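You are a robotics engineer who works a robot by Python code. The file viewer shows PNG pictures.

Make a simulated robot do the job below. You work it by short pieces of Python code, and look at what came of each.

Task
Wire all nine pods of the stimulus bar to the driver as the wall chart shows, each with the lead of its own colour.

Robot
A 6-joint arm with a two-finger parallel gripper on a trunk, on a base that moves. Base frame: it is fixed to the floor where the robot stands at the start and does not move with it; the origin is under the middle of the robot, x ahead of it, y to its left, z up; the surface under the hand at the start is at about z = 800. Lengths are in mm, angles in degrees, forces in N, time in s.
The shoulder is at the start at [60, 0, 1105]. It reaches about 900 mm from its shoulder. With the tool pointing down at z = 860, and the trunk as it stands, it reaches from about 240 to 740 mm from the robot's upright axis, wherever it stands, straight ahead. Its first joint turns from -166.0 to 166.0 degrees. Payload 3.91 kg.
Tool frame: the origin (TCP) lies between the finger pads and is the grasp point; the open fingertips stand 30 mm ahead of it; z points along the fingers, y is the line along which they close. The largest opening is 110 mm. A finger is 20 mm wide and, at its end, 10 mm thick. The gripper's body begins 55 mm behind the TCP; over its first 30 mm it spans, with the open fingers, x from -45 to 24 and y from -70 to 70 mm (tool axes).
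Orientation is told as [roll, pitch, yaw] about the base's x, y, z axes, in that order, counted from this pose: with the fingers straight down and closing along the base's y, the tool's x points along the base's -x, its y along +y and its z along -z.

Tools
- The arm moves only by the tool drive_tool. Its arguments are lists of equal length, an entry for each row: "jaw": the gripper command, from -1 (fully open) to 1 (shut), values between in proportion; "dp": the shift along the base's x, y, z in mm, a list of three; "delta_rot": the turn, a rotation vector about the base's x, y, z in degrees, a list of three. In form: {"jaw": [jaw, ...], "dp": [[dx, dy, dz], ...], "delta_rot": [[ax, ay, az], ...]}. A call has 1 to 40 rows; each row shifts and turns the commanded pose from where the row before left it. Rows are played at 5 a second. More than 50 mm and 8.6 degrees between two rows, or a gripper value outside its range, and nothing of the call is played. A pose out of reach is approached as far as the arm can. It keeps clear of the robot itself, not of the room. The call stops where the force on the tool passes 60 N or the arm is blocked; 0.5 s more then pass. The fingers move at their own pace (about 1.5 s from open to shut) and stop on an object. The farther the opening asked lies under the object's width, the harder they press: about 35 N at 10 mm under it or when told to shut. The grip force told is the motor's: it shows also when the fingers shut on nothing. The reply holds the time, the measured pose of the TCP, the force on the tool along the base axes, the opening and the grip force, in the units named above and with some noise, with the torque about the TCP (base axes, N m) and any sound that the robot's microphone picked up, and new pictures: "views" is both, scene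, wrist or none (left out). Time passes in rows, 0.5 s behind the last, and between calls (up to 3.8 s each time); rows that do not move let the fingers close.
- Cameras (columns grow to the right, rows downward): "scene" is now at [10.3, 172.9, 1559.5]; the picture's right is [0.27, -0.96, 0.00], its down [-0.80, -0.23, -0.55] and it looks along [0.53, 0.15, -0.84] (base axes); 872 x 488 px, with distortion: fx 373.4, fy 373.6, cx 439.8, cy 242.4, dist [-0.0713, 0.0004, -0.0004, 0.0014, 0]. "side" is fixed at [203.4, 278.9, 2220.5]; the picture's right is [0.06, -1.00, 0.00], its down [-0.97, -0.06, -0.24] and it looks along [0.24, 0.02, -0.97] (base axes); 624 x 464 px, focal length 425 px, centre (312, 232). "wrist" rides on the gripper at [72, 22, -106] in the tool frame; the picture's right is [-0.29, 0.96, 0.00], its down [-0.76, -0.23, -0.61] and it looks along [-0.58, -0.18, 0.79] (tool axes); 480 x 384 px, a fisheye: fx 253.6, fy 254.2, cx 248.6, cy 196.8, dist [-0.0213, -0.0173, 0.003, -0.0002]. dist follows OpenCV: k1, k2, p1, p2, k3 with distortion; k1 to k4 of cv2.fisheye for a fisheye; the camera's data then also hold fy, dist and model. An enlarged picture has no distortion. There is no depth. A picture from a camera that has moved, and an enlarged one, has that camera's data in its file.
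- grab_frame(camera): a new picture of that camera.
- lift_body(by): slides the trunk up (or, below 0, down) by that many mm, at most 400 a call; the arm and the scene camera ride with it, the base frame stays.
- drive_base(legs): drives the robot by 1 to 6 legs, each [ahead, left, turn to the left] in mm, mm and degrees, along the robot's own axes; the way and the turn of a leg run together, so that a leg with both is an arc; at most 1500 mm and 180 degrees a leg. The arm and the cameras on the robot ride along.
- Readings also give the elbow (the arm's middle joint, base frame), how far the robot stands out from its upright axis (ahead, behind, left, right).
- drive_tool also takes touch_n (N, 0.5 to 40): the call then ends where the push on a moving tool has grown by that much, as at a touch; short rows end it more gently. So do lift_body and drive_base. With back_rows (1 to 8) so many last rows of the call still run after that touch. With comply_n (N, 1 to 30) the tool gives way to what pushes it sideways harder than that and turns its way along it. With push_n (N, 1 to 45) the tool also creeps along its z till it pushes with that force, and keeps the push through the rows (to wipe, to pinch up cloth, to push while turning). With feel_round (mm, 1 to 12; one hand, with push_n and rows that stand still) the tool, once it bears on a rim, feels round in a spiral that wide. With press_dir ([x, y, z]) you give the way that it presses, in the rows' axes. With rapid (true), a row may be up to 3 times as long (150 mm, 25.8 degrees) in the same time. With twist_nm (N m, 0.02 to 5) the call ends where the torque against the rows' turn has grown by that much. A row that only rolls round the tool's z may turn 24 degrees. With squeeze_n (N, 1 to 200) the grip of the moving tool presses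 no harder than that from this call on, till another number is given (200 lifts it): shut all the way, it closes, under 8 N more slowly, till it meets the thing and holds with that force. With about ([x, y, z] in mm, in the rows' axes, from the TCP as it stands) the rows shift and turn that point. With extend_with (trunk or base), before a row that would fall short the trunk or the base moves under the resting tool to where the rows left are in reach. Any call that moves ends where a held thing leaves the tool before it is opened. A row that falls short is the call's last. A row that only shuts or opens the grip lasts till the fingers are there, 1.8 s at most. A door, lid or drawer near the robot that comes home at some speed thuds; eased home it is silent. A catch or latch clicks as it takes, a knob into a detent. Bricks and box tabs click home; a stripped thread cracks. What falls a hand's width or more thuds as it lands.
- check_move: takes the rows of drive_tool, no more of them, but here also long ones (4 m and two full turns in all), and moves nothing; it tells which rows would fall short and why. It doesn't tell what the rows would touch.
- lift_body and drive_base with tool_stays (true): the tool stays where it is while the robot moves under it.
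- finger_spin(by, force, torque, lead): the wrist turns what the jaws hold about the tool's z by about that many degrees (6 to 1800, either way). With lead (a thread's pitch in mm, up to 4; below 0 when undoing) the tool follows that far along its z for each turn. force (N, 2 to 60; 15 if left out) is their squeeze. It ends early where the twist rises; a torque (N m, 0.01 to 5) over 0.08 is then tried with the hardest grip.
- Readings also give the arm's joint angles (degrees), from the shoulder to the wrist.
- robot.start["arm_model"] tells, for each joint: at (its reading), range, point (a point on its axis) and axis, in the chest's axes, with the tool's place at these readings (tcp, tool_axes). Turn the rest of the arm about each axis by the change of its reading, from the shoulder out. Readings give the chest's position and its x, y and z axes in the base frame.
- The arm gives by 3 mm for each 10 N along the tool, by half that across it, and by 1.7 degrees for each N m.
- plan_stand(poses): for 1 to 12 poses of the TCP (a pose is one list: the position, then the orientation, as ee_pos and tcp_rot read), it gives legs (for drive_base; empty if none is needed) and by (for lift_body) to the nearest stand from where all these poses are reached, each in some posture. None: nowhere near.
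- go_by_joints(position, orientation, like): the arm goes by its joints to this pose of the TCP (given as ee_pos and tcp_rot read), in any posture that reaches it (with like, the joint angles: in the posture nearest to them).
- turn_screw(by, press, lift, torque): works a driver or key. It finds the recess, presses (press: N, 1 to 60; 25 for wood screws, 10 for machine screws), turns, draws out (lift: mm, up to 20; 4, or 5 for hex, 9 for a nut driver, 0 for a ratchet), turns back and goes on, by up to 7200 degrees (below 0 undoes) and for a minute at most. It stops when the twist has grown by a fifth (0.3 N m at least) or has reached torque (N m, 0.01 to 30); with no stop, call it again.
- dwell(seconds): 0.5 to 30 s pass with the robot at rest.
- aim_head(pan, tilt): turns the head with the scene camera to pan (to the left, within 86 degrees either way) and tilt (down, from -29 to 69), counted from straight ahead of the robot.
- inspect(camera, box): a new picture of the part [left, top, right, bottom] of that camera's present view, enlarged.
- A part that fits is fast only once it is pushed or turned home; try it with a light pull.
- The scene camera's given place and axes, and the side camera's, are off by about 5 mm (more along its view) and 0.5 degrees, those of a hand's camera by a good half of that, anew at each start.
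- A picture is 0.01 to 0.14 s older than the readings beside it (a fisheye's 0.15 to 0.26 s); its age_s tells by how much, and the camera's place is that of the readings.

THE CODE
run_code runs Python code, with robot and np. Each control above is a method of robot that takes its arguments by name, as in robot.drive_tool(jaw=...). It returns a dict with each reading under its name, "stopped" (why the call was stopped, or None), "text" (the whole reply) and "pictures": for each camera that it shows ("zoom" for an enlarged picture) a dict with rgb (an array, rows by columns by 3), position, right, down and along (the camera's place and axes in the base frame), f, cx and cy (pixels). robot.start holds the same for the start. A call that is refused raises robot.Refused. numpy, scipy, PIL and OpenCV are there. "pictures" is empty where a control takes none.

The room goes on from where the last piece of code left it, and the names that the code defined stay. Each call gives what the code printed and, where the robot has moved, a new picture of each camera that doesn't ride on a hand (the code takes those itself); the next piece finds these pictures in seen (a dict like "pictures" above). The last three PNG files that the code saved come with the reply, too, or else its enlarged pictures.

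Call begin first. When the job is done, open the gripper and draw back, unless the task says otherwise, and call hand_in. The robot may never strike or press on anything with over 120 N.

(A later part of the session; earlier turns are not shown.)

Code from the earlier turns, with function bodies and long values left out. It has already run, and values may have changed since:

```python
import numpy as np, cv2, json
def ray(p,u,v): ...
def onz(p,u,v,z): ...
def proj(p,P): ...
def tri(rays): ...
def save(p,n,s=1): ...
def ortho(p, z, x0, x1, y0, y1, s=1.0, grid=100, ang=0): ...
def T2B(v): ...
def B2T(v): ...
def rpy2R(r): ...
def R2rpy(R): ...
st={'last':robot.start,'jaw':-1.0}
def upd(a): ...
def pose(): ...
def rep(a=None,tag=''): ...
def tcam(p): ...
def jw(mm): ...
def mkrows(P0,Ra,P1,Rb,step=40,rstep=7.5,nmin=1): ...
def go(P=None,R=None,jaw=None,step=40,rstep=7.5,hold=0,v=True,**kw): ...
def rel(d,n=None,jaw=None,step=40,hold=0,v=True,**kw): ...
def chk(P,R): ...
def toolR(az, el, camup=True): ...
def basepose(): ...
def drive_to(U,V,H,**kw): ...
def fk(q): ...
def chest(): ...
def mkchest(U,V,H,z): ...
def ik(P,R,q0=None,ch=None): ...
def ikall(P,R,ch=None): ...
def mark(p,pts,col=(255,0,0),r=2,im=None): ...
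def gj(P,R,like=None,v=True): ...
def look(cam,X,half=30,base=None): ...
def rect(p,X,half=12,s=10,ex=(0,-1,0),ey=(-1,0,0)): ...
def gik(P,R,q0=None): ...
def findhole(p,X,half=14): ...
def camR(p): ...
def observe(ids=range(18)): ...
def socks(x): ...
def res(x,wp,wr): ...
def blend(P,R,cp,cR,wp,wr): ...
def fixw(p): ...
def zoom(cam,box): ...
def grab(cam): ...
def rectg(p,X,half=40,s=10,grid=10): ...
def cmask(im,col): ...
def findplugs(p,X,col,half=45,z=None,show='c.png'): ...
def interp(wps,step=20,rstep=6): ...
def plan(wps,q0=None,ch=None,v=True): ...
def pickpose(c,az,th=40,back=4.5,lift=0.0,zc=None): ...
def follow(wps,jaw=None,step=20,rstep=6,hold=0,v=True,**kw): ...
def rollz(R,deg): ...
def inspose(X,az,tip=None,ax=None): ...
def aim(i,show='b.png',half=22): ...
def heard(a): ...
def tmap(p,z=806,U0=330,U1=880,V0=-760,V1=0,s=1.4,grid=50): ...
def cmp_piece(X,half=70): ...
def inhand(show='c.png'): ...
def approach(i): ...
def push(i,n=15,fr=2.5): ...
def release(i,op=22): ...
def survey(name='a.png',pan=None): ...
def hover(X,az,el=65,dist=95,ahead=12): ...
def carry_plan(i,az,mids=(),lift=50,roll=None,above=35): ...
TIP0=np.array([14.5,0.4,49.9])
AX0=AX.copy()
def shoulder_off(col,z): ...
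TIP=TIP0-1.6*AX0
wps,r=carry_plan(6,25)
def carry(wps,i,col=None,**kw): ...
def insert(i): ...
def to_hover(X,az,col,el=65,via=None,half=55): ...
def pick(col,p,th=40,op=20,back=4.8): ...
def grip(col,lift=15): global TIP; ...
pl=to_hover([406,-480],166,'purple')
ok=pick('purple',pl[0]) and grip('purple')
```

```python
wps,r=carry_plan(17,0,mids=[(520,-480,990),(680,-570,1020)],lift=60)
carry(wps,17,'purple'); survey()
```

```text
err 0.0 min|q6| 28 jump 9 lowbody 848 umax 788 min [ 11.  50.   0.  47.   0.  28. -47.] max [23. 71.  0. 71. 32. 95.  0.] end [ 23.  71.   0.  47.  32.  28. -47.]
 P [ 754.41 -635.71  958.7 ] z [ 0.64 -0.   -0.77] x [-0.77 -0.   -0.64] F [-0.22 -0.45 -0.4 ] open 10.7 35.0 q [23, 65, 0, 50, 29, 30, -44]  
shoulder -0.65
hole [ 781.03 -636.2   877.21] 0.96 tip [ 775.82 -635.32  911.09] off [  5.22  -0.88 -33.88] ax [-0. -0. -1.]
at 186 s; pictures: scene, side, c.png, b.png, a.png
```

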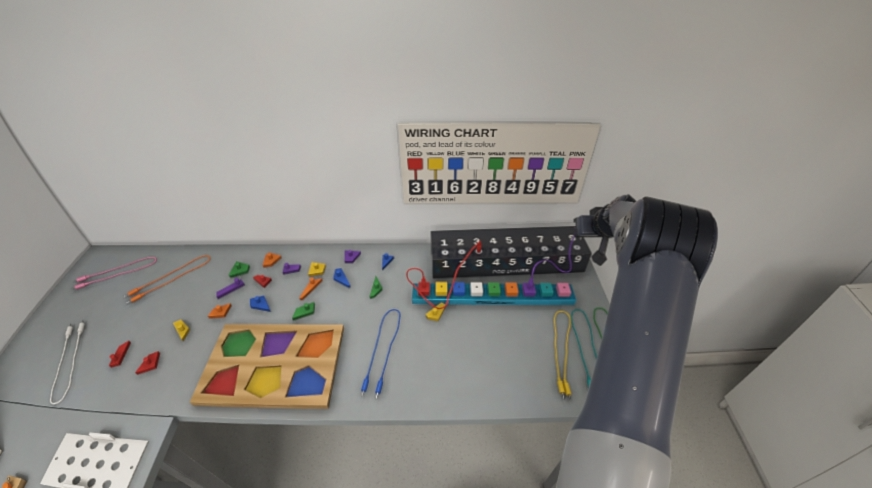

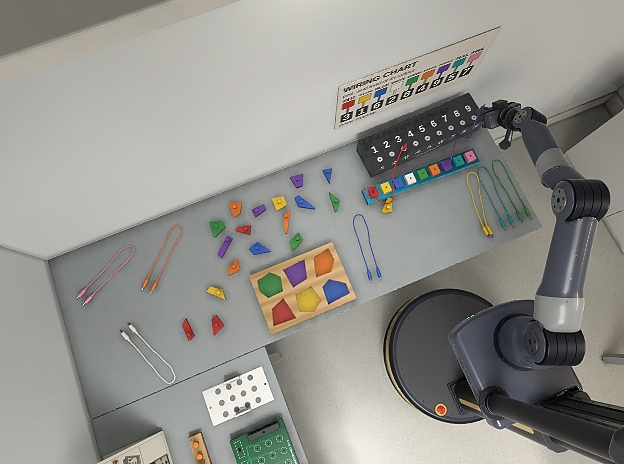

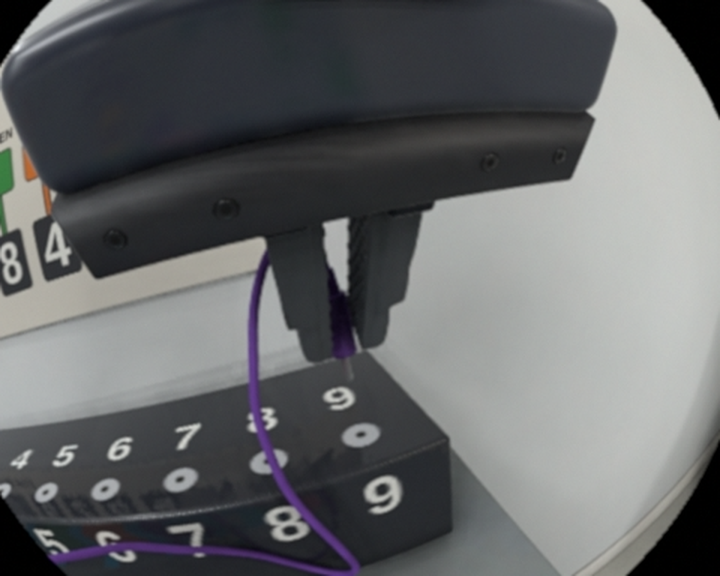

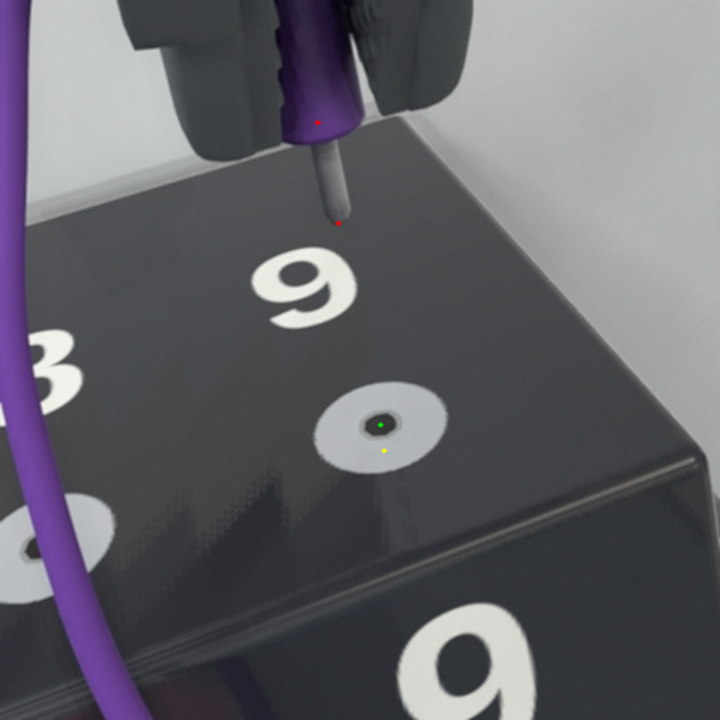

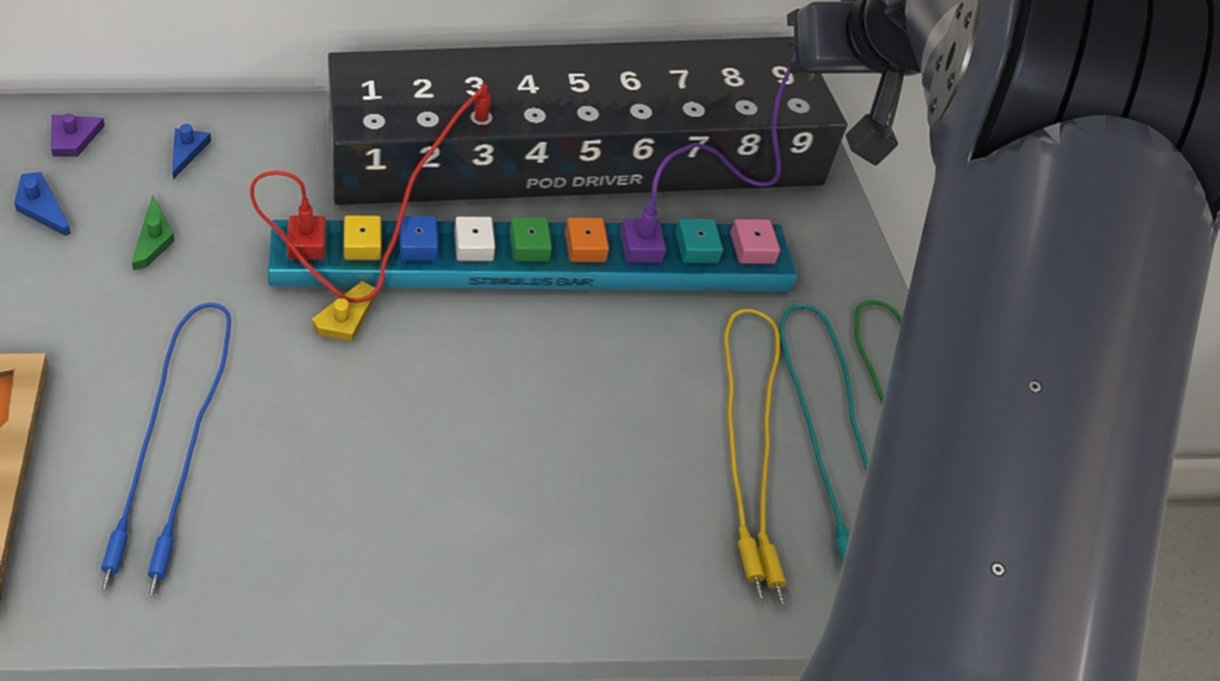

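```python
ok=insert(17)
```

```text
hole [ 781.03 -636.2   877.21] 0.96 tip [ 775.82 -635.32  911.09] off [  5.22  -0.88 -33.88] ax [-0. -0. -1.]
hole [ 781.13 -636.75  877.16] 0.94 tip [ 782.31 -637.69  883.24] off [-1.18  0.93 -6.08] ax [-0. -0. -1.]
hole [ 781.48 -634.94  877.32] 0.93 tip [ 780.51 -634.81  880.07] off [ 0.97 -0.13 -2.75] ax [ 0. -0. -1.]
['mean force: [-1.17, 0.31, 6.07]', 'the tool went since the first touch: [-1.0, -0.9, -6.9]', 'heard: snap'] stopped in row 3: it sank and bears again, or is held from two sides; the commanded pose is now the measured one
depth [ 1.48 -0.48 12.92] ax [ 0.04  0.   -1.  ] F [-2.0, 0.0, 2.5]
home True
 P [ 730.2  -634.91  949.3 ] z [ 0.67  0.01 -0.74] x [-0.74 -0.01 -0.67] F [-0.55  0.71  0.1 ] open 21.3 0.1 q [24, 62, 0, 58, 42, 26, -58]  
[]
at 195 s; pictures: scene, side, a.png, b.png, c.png
```

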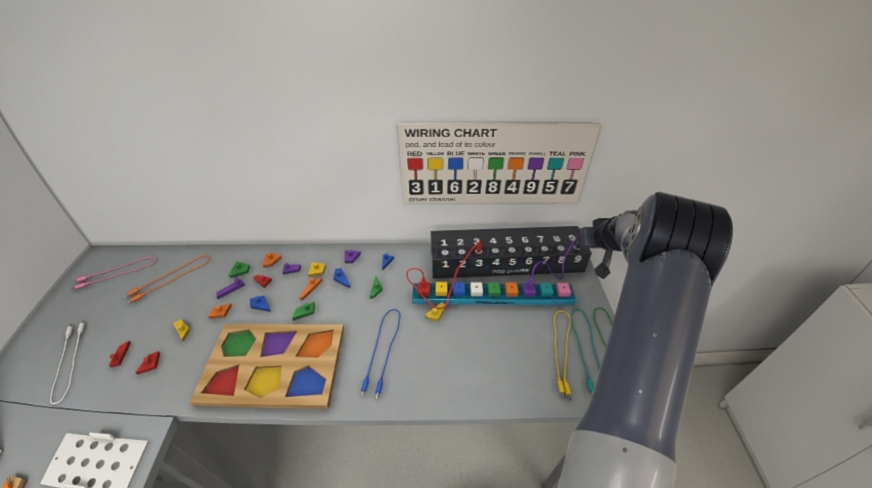

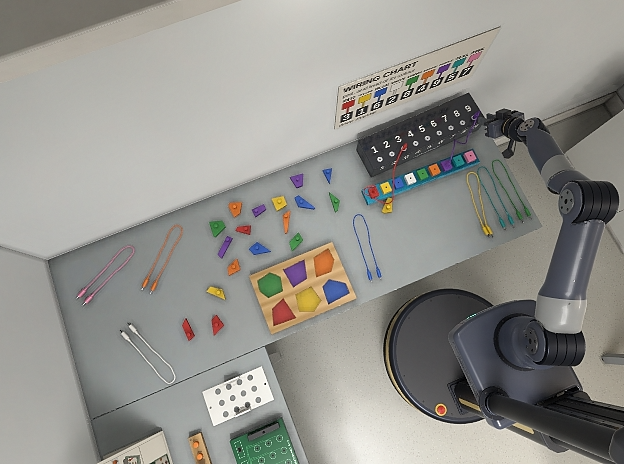

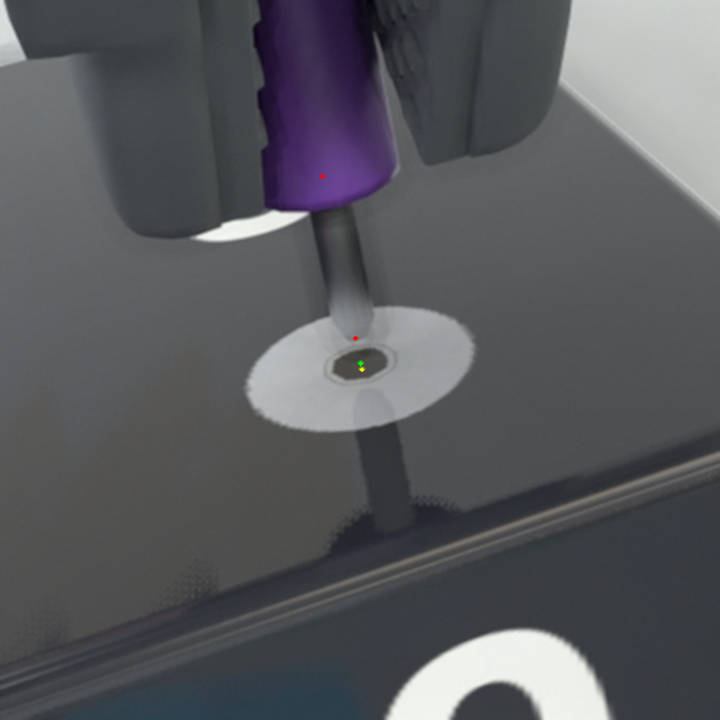

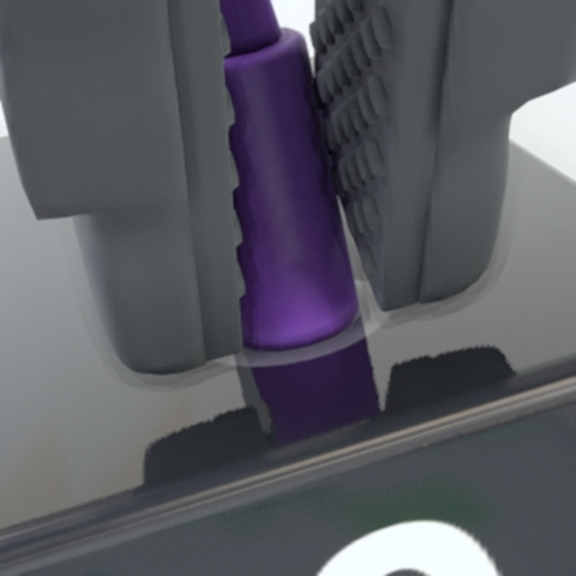

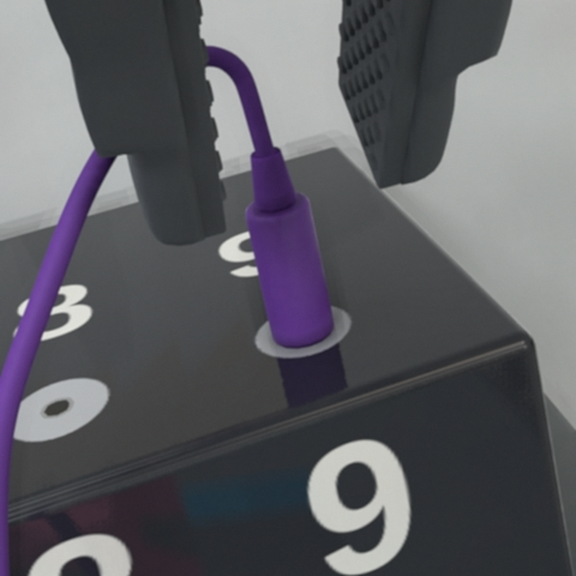

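```python
P,R=pose()
wps=[(P+[-35,0,55],R),(np.array([560,-540,990]),toolR(0,90,False)),(np.array([545,-525,900]),toolR(0,90,False))]
r=plan([pose()]+wps); follow(wps,step=25,hold=2,jaw=jw(40))
w=grab('wrist'); save(w['rgb'][::-1,::-1].copy(),'a.png',1.5)
z=look('wrist',[470,-530,803],110,w); save(rectg(z,[470,-540,802],100,4.5,20),'b.png')
survey('c.png')
```

```text
err 0.0 min|q6| 25 jump 13 lowbody 955 umax 758 min [ 15.  45.   0.  59.  -0.  25. -58.] max [ 26.  62.   0.  80.  42.  61. -15.] end [ 15.  52.   0.  80.  -0.  48. -15.]
 P [ 542.95 -526.21  901.1 ] z [-0. -0. -1.] x [-1. -0.  0.] F [-0.09 -0.18 -0.7 ] open 39.4 0.0 q [14, 52, 0, 80, 0, 48, -15]
at 199 s; pictures: scene, side, a.png, b.png, c.png
```

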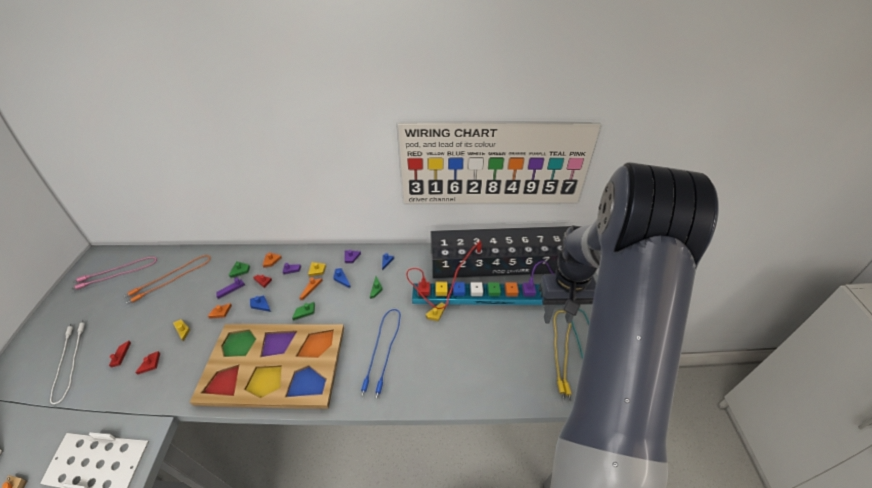

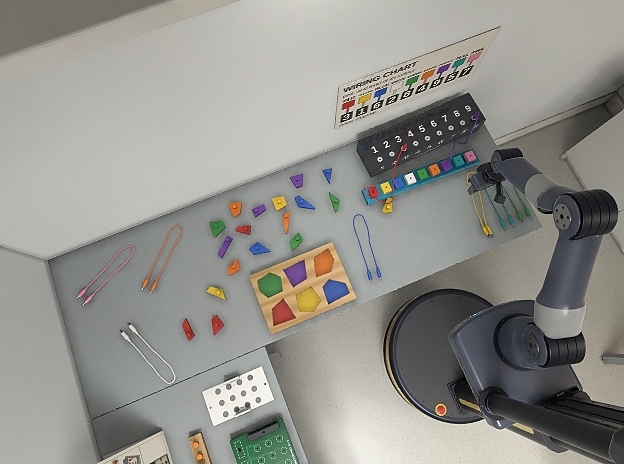

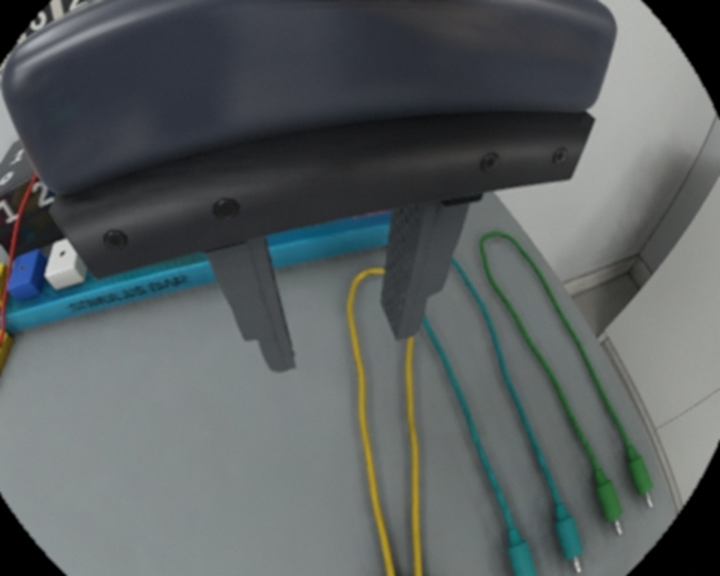

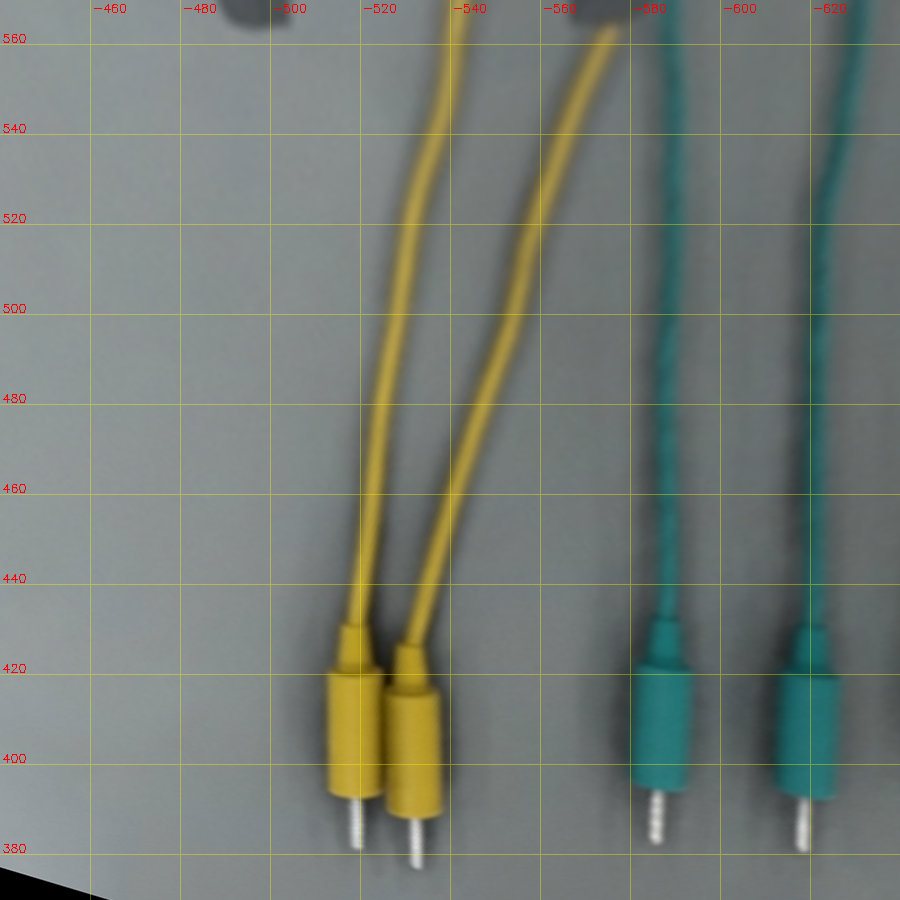

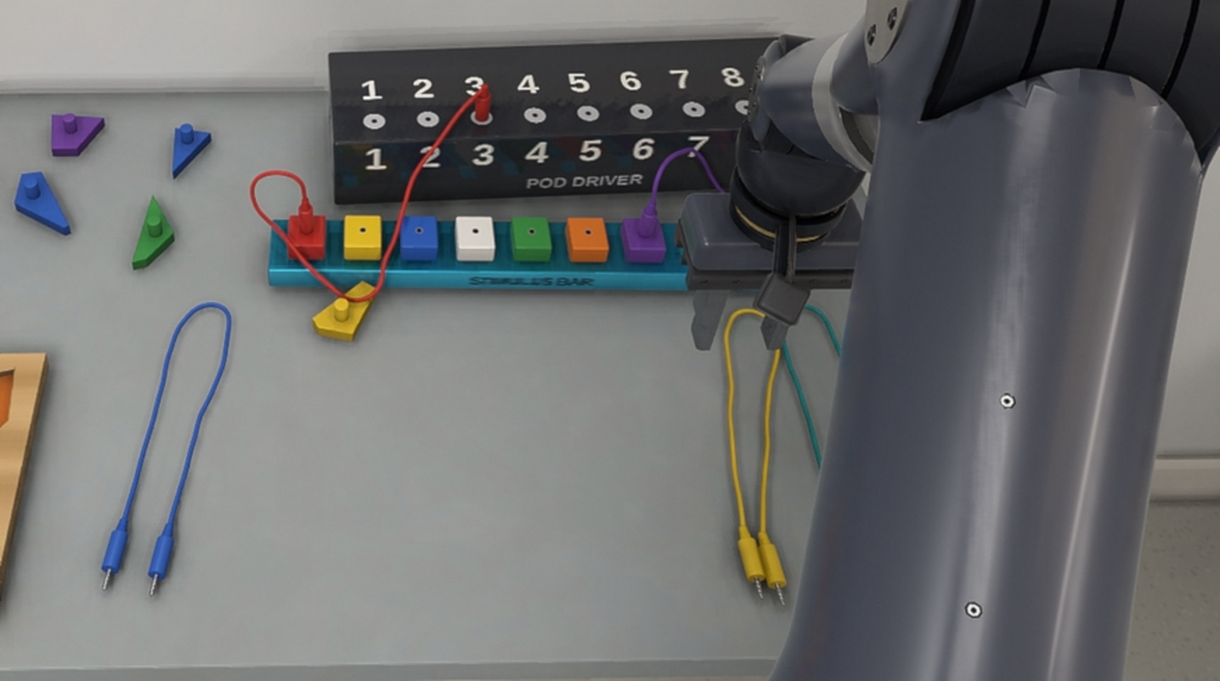

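```python
def down_to(X,R,op,z0=845):
    w=grab('wrist'); P,R_=pose(); e=P-w['P']
    tgt=np.array([X[0],X[1],0.])-(R@[0,0,30])*[1,1,0]
    r=plan([pose(),(tgt+e+[0,0,z0],R)]); assert r['err']<1 and r['jump']<35
    follow([(tgt+e+[0,0,z0+25],R),(tgt+e+[0,0,z0],R)],jaw=jw(op),hold=2,v=False)
    w=grab('wrist'); d=tgt-w['P']; d[2]=0; print('resid',d); rel(d*0.8,hold=1,v=False)
def touch_table(mx=20):
    a=rel([0,0,-mx],n=int(mx),touch_n=3,v=False); w=grab('wrist'); print('tips',w['P']+w['R']@[0,0,30],bool(a['stopped'])); return a
Rv=toolR(-6,90,False)
down_to([487,-526],Rv,11)
save(inhand(None),'a.png',1.2)
touch_table(); save(inhand(None),'b.png',1.2)
rel([0,0,0.3],jaw=jw(0),hold=3,squeeze_n=12)
rel([0,0,14],step=5,v=False); rel([15,110,0],step=8,v=False); rel([0,0,-11],step=4,v=False)
rel([0,0,0],jaw=jw(14),hold=2,squeeze_n=200,v=False); rel([0,0,70],step=15)
survey('c.png')
```

```text
err 0.0 min|q6| 35 jump 5 lowbody 900 umax 591 min [ 15.  52.   0.  80.  -0.  35. -15.] max [ 17.  54.   0.  91.   0.  48. -11.] end [ 17.  54.   0.  91.   0.  35. -11.]
resid [-0.04 -0.49  0.  ]
tips [ 487.04 -526.1   800.41] True
 P [ 486.2  -526.73  830.8 ] z [ 0.01 -0.   -1.  ] x [-0.99  0.1  -0.01] F [-0.1   0.71  1.3 ] open 3.2 12.0 q [17, 56, 0, 91, 0, 32, -11]  
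 P [ 501.9  -416.22  902.8 ] z [ 0.01 -0.   -1.  ] x [-0.99  0.1  -0.01] F [ 0.1  -0.71  0.  ] open 14.1 0.1 q [2, 46, 0, 93, 0, 41, 4]
at 213 s; pictures: scene, side, a.png, b.png, c.png
```

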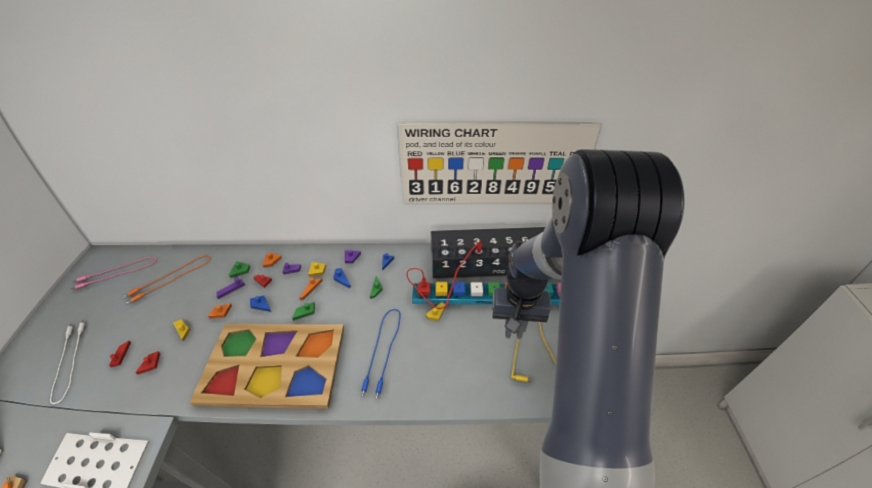

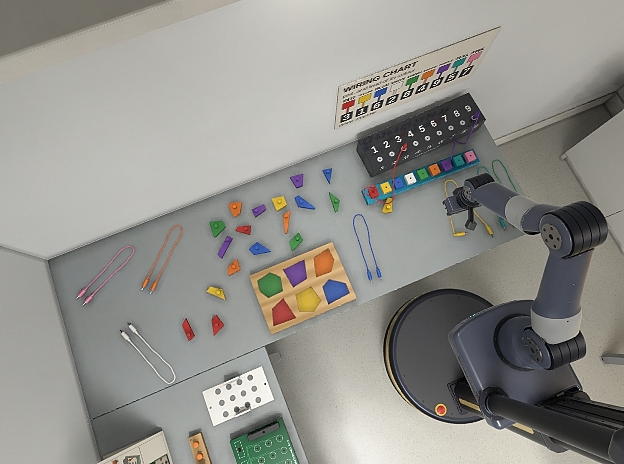

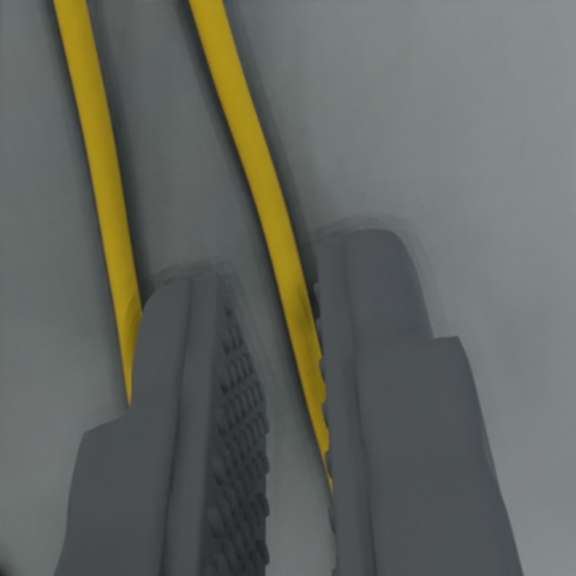

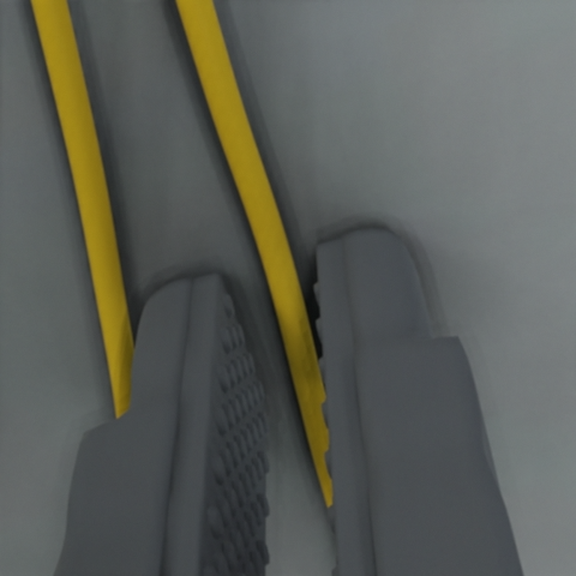

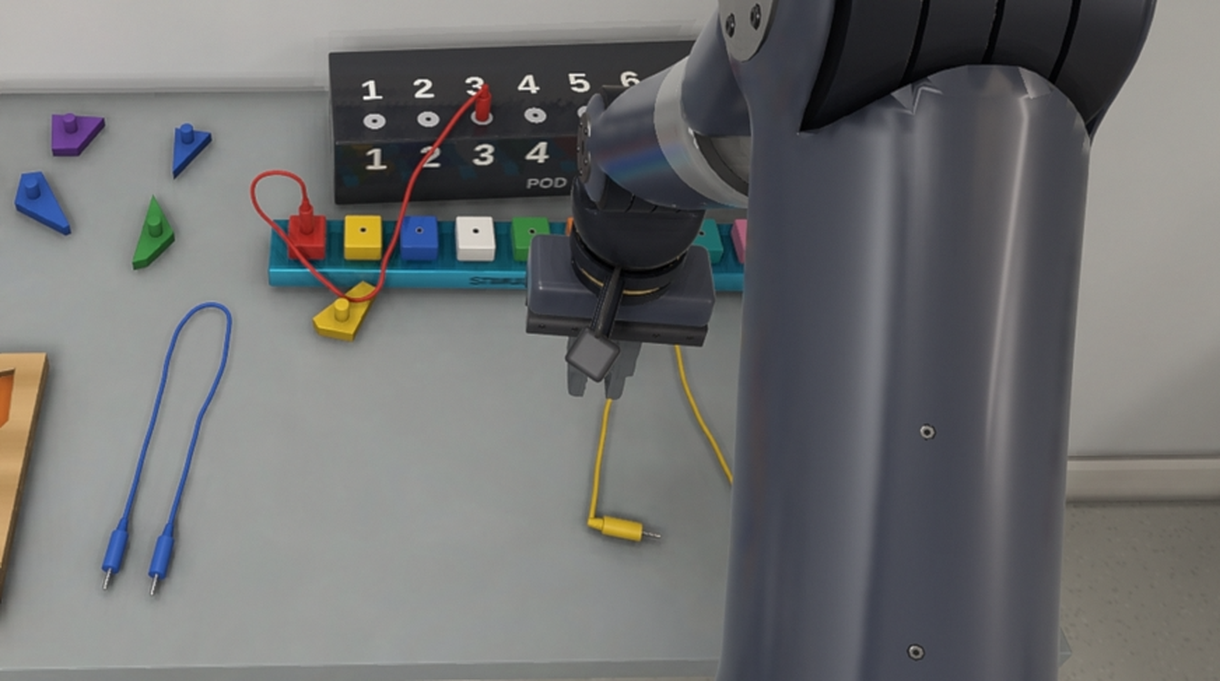

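```python
Rv=toolR(-20,90,False)
wps=[(np.array([540,-330,930]),Rv),(np.array([600,-240,900]),Rv)]
plan([pose()]+wps); follow(wps,jaw=jw(26),hold=2)
w=grab('wrist'); save(w['rgb'][::-1,::-1].copy(),'a.png',1.5)
z=look('wrist',[612,-243,815],45,w); ZA=z; save(z,'b.png',1.5); save(rectg(z,[612,-243,824],40,8,10),'c.png')
```

```text
err 0.0 min|q6| 41 jump 6 lowbody 955 umax 654 min [-17.  46.   0.  64.  -0.  41.   4.] max [ 2. 59.  0. 93.  0. 56. 36.] end [-17.  59.   0.  64.   0.  56.  36.]
 P [ 601.85 -241.75  899.9 ] z [-0.  0. -1.] x [-0.94  0.34  0.  ] F [ 0.35  0.27 -1.2 ] open 25.9 0.2 q [-16, 59, 0, 64, 0, 56, 36]
at 217 s; pictures: scene, side, a.png, b.png, c.png
```

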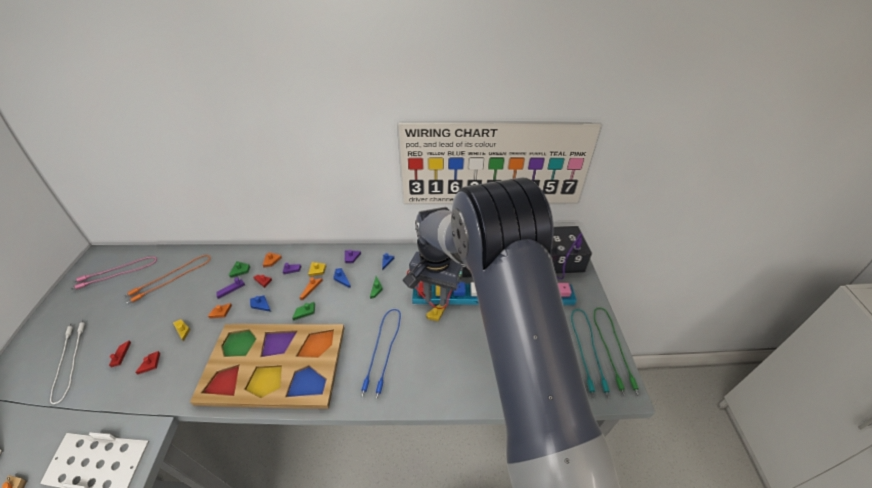

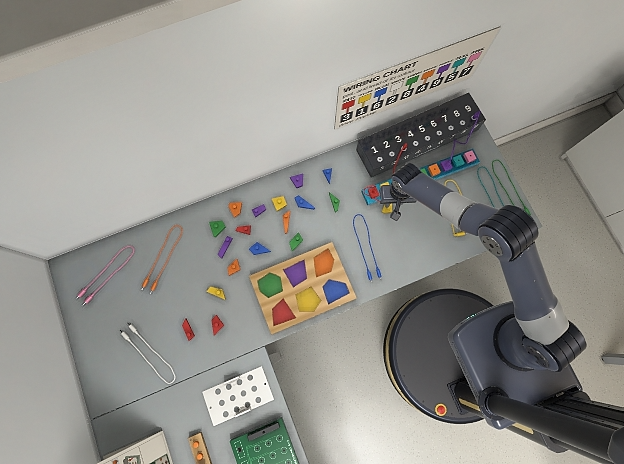

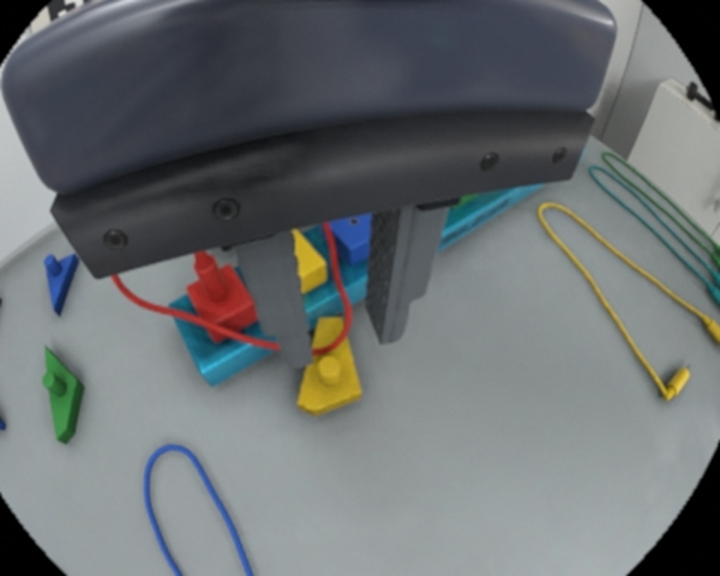

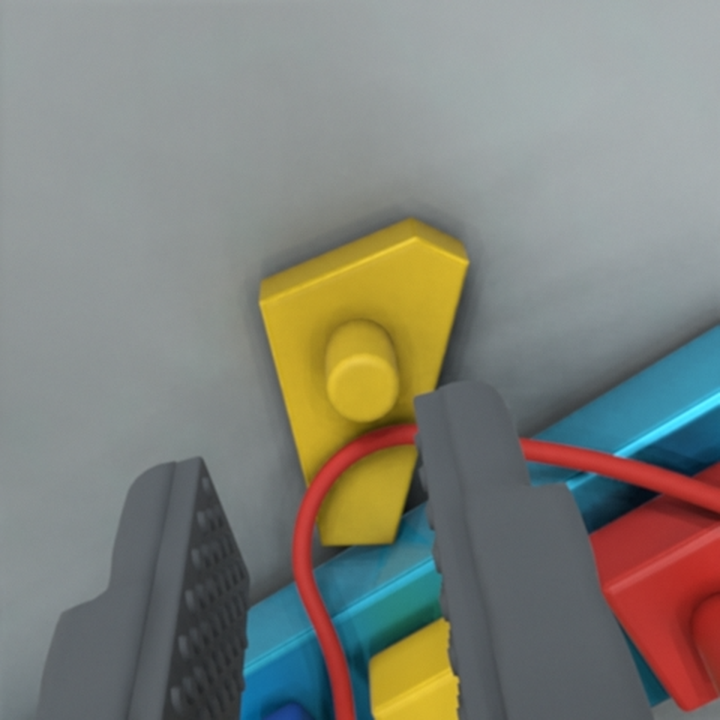

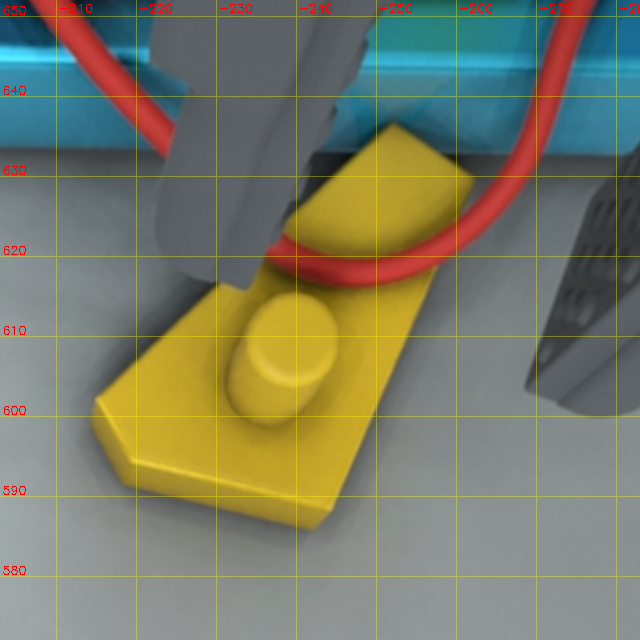

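```python
K=np.array([610.3,-239.6]); Rv=toolR(-20,90,False)
down_to(K+5*Rv[:2,0],Rv,22,z0=865)
w=grab('wrist'); rel([0,0,843.5-w['P'][2]],step=2,touch_n=3)
save(inhand(None),'a.png',1.2)
rel([0,0,0],jaw=1,hold=3,squeeze_n=15)
save(inhand(None),'b.png',1.2)
if 8<st['last']['opening']<13:
    rel([0,0,2],v=False); P,R=pose(); R2=toolR(0,90,False)
    follow([(P+[-18,1,0],R),(P+[-33,3,0]+5*(R2[:,0]-R[:,0]),R2)],step=4,rstep=3,hold=1)
    rel([0,0,-4],n=8,touch_n=2); rel([0,0,0],jaw=jw(22),hold=2,squeeze_n=200); rel([-10,0,80],step=15)
    rel([-40,-120,30])
    save(cmp_piece(np.array([600,-245,810])),'c.png')
```

```text
err 0.0 min|q6| 54 jump 2 lowbody 920 umax 659 min [-17.  59.   0.  63.   0.  54.  36.] max [-16.  64.   0.  64.   0.  57.  36.] end [-17.  64.   0.  63.   0.  54.  36.]
resid [ 0.49 -0.23  0.  ]
 P [ 604.55 -237.72  844.7 ] z [-0. -0. -1.] x [-0.94  0.35  0.  ] F [-0.15  0.62 -0.1 ] open 21.9 0.0 q [-17, 66, 0, 62, 0, 52, 37]  
 P [ 604.2 -238.   844.7] z [ 0.  0. -1.] x [-0.94  0.35  0.  ] F [0.08 0.4  0.6 ] open 11.0 13.6 q [-17, 66, 0, 63, 0, 52, 36]  
 P [ 573.97 -236.32  847.9 ] z [-0. -0. -1.] x [-1. -0.  0.] F [ 0.19 -0.76 -0.2 ] open 11.0 13.9 q [-18, 62, 0, 70, 0, 48, 17]  
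 P [ 571.83 -236.41  845.  ] z [-0.01 -0.   -1.  ] x [-1.   -0.    0.01] F [0.04 0.09 0.5 ] open 11.0 13.4 q [-18, 62, 0, 70, 0, 48, 17] STOP stopped in row 7: the force on the tool changed by as much as was asked; the commanded pose now lies on the row's line, as far along as the tool got
 P [ 571.61 -236.64  845.1 ] z [ 0.01 -0.01 -1.  ] x [-1.   -0.01 -0.01] F [-0.08 -0.63  0.6 ] open 21.8 0.0 q [-18, 62, 0, 71, 0, 47, 18]  
 P [ 560.72 -235.32  924.6 ] z [ 0.01 -0.01 -1.  ] x [-1.   -0.01 -0.01] F [ 0.37 -0.62  0.2 ] open 21.8 0.1 q [-18, 52, 0, 74, 0, 54, 18]  
 P [ 521.77 -358.55  954.3 ] z [ 0.01 -0.   -1.  ] x [-1.   -0.01 -0.01] F [-0.13 -0.05 -0.2 ] open 21.8 0.1 q [-5, 42, 0, 88, 0, 50, 4]
at 233 s; pictures: scene, side, a.png, b.png, c.png
```

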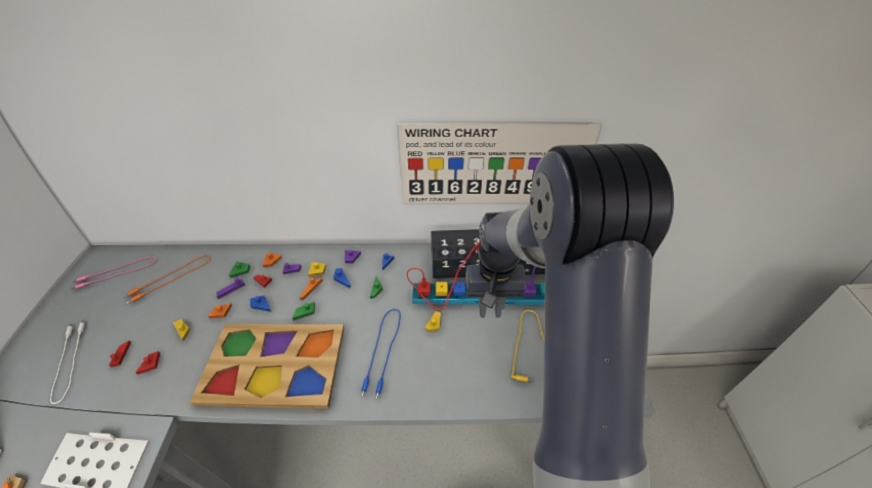

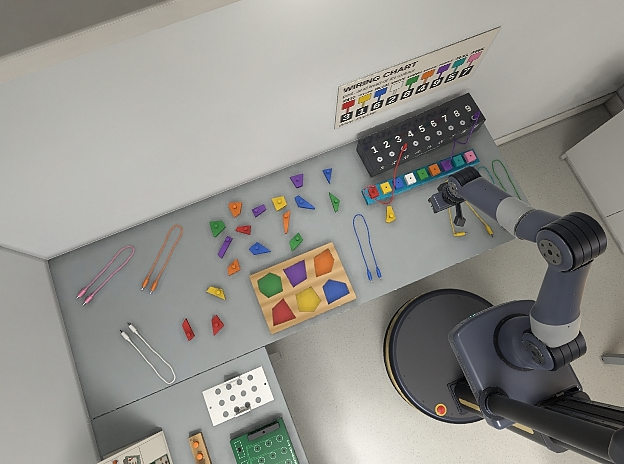

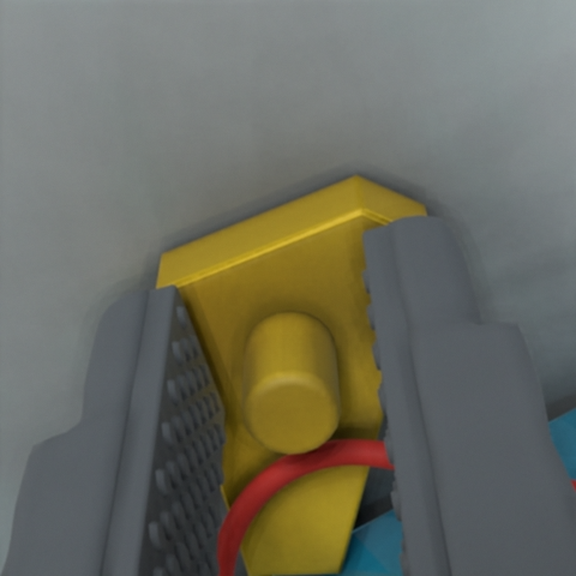

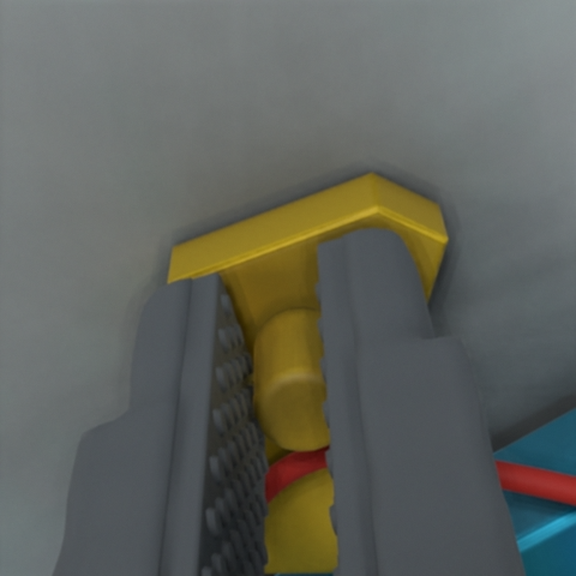

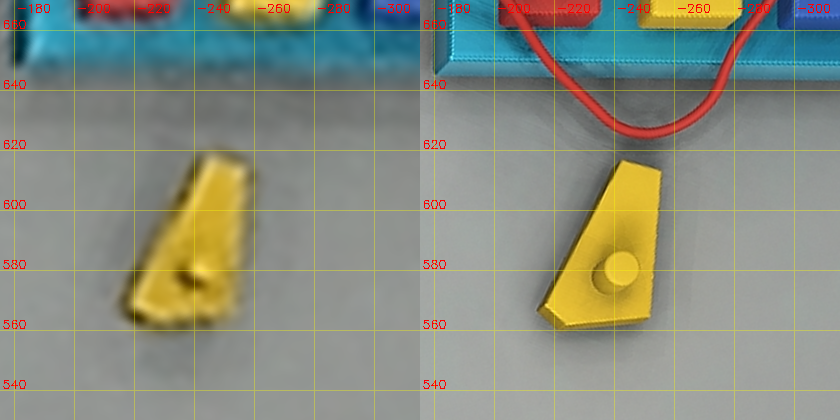

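```python
pl=to_hover([437,-432],-98,'yellow')
ok=pick('yellow',pl[0]) and grip('yellow'); print(ok)
for az in(-25,-15):
    for roll in(1,-1): carry_plan(1,az,roll=roll)
```

```text
err 0.0 min|q6| 48 jump 6 lowbody 931 umax 570 min [-15.  41.   0.  87. -31.  48. -50.] max [-5. 47.  0. 99. -0. 59.  5.] end [-15.  47.   0.  99. -31.  48. -43.]
plug [ 431.93 -434.68  806.  ] az -102.6 L 28.6 W 12.6
err 0.0 min|q6| 49 jump 6 lowbody 847 umax 526 min [-19.  47.   0.  91. -46.  49. -43.] max [-15.  64.   0. 100. -32.  67. -24.] end [-19.  64.   0.  91. -46.  66. -24.]
resid [ -1.44   0.94 -14.12]
corner [ 434.58 -427.51  800.63] True off 3.55
corner [ 432.2  -430.26  798.71] True off 1.15
 P [ 436.62 -412.34  843.1 ] z [-0.17 -0.74 -0.65] x [-0.14 -0.63  0.76] F [ 0.27 -0.13 -0.1 ] open 10.8 35.3 q [-19, 64, 0, 91, -46, 66, -24]  
held off 0.75
True
err 0.0 min|q6| 31 jump 14 lowbody 848 umax 686 min [-24.  49.   0.  75. -67.  31. -28.] max [-17.  64.   0.  93. -29.  69. 104.] end [-24.  62.   0.  75. -67.  31. 104.]
err 83.5 min|q6| 9 jump 11 lowbody 848 umax 686 min [ -33.   53.    0.   82. -156.    9. -172.] max [-14.  69.   0.  97. -44.  89. -24.] end [ -15.   60.    0.   88. -154.   13. -172.]
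err 0.0 min|q6| 23 jump 17 lowbody 848 umax 683 min [-22.  48.   0.  79. -76.  23. -28.] max [-16.  64.   0.  93. -27.  69. 104.] end [-21.  61.   0.  79. -76.  23. 104.]
err 63.4 min|q6| 4 jump 11 lowbody 848 umax 683 min [ -33.   52.    0.   81. -164.    4. -172.] max [-13.  72.   0.  98. -44.  93. -24.] end [ -14.   59.    0.   86. -164.    8. -172.]
at 246 s; pictures: scene, side, a.png, c.png, b.png
```

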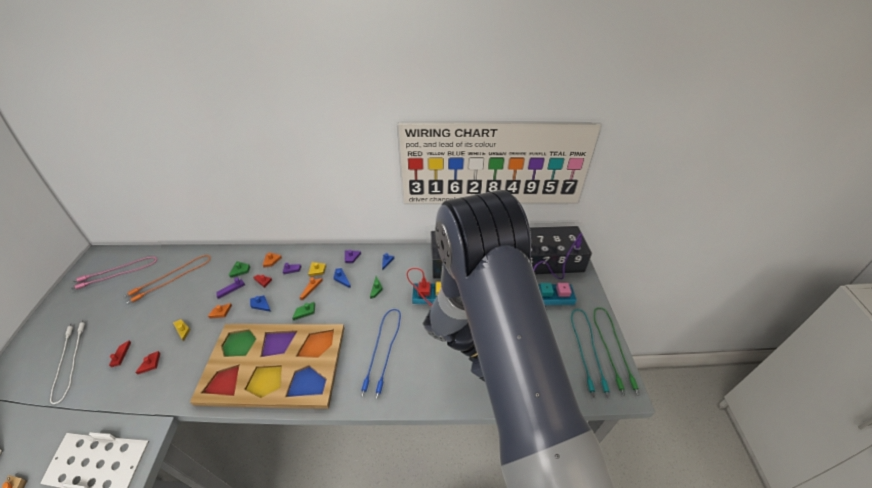

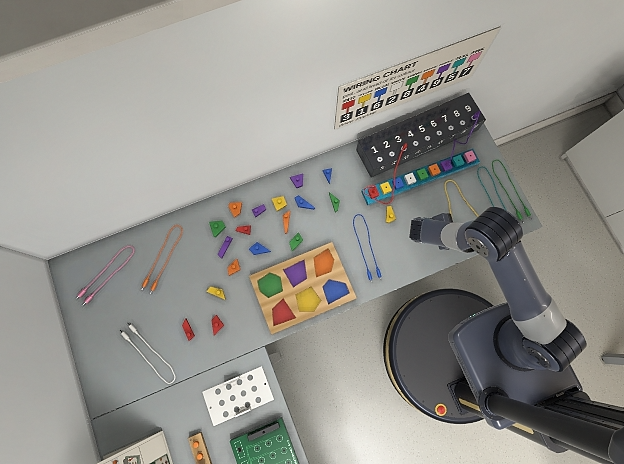

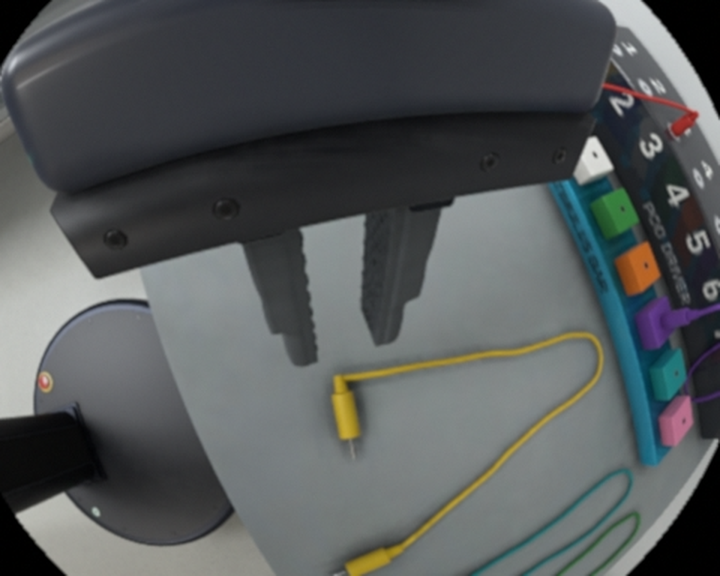

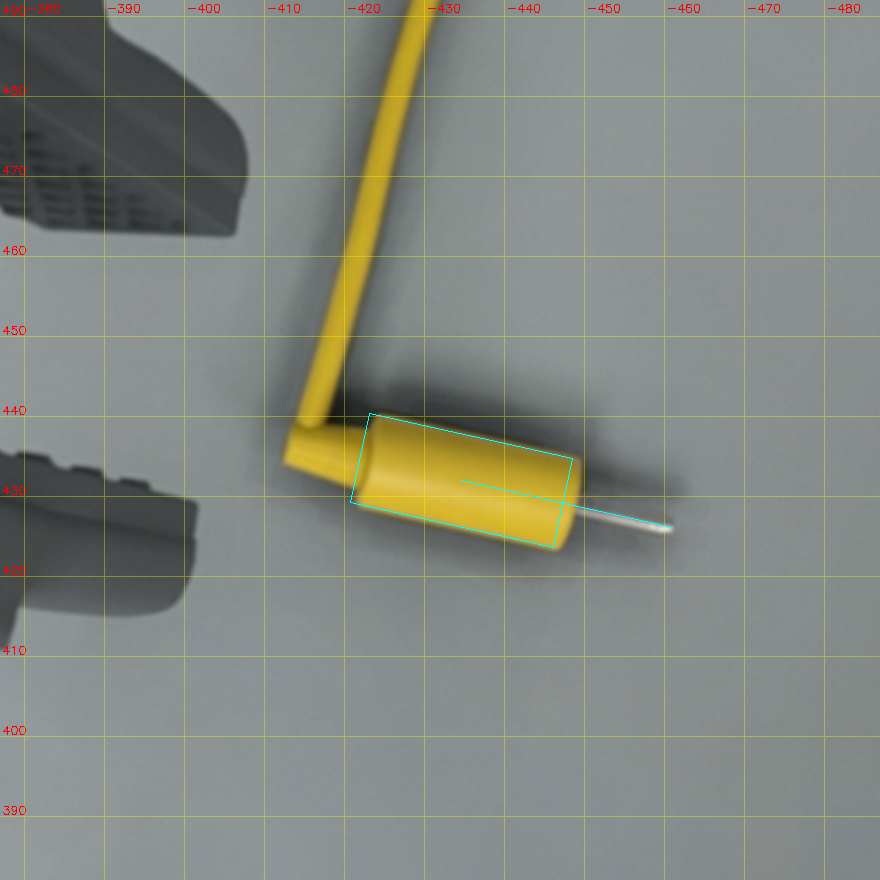

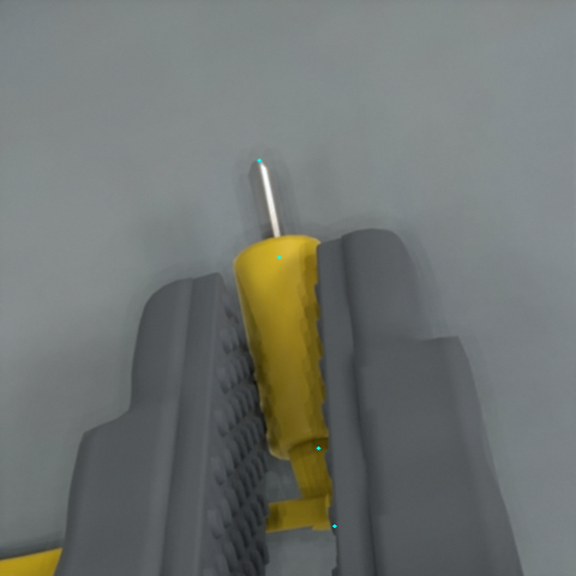

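```python
wps,r=carry_plan(1,-15,roll=1,lift=60,mids=[(580,-350,950)],above=40)
carry(wps,1,'yellow'); save(zoom('side',[340,130,540,290]),'a.png',1.4)
```

```text
err 0.0 min|q6| 23 jump 19 lowbody 848 umax 683 min [-22.  47.   0.  79. -76.  23. -28.] max [-13.  64.   0.  93. -25.  70. 104.] end [-21.  61.   0.  79. -76.  23. 104.]
 P [ 644.23 -254.65  928.6 ] z [ 0.62 -0.17 -0.77] x [-0.74  0.2  -0.64] F [ 0.1  -0.49  0.1 ] open 10.8 34.8 q [-22, 53, 0, 82, -66, 24, 94]  
shoulder 0.75
hole [ 673.23 -258.96  841.64] 0.95 tip [ 664.59 -259.66  879.88] off [  8.64   0.7  -38.24] ax [-0. -0. -1.]
at 254 s; pictures: scene, side, c.png, b.png, a.png
```

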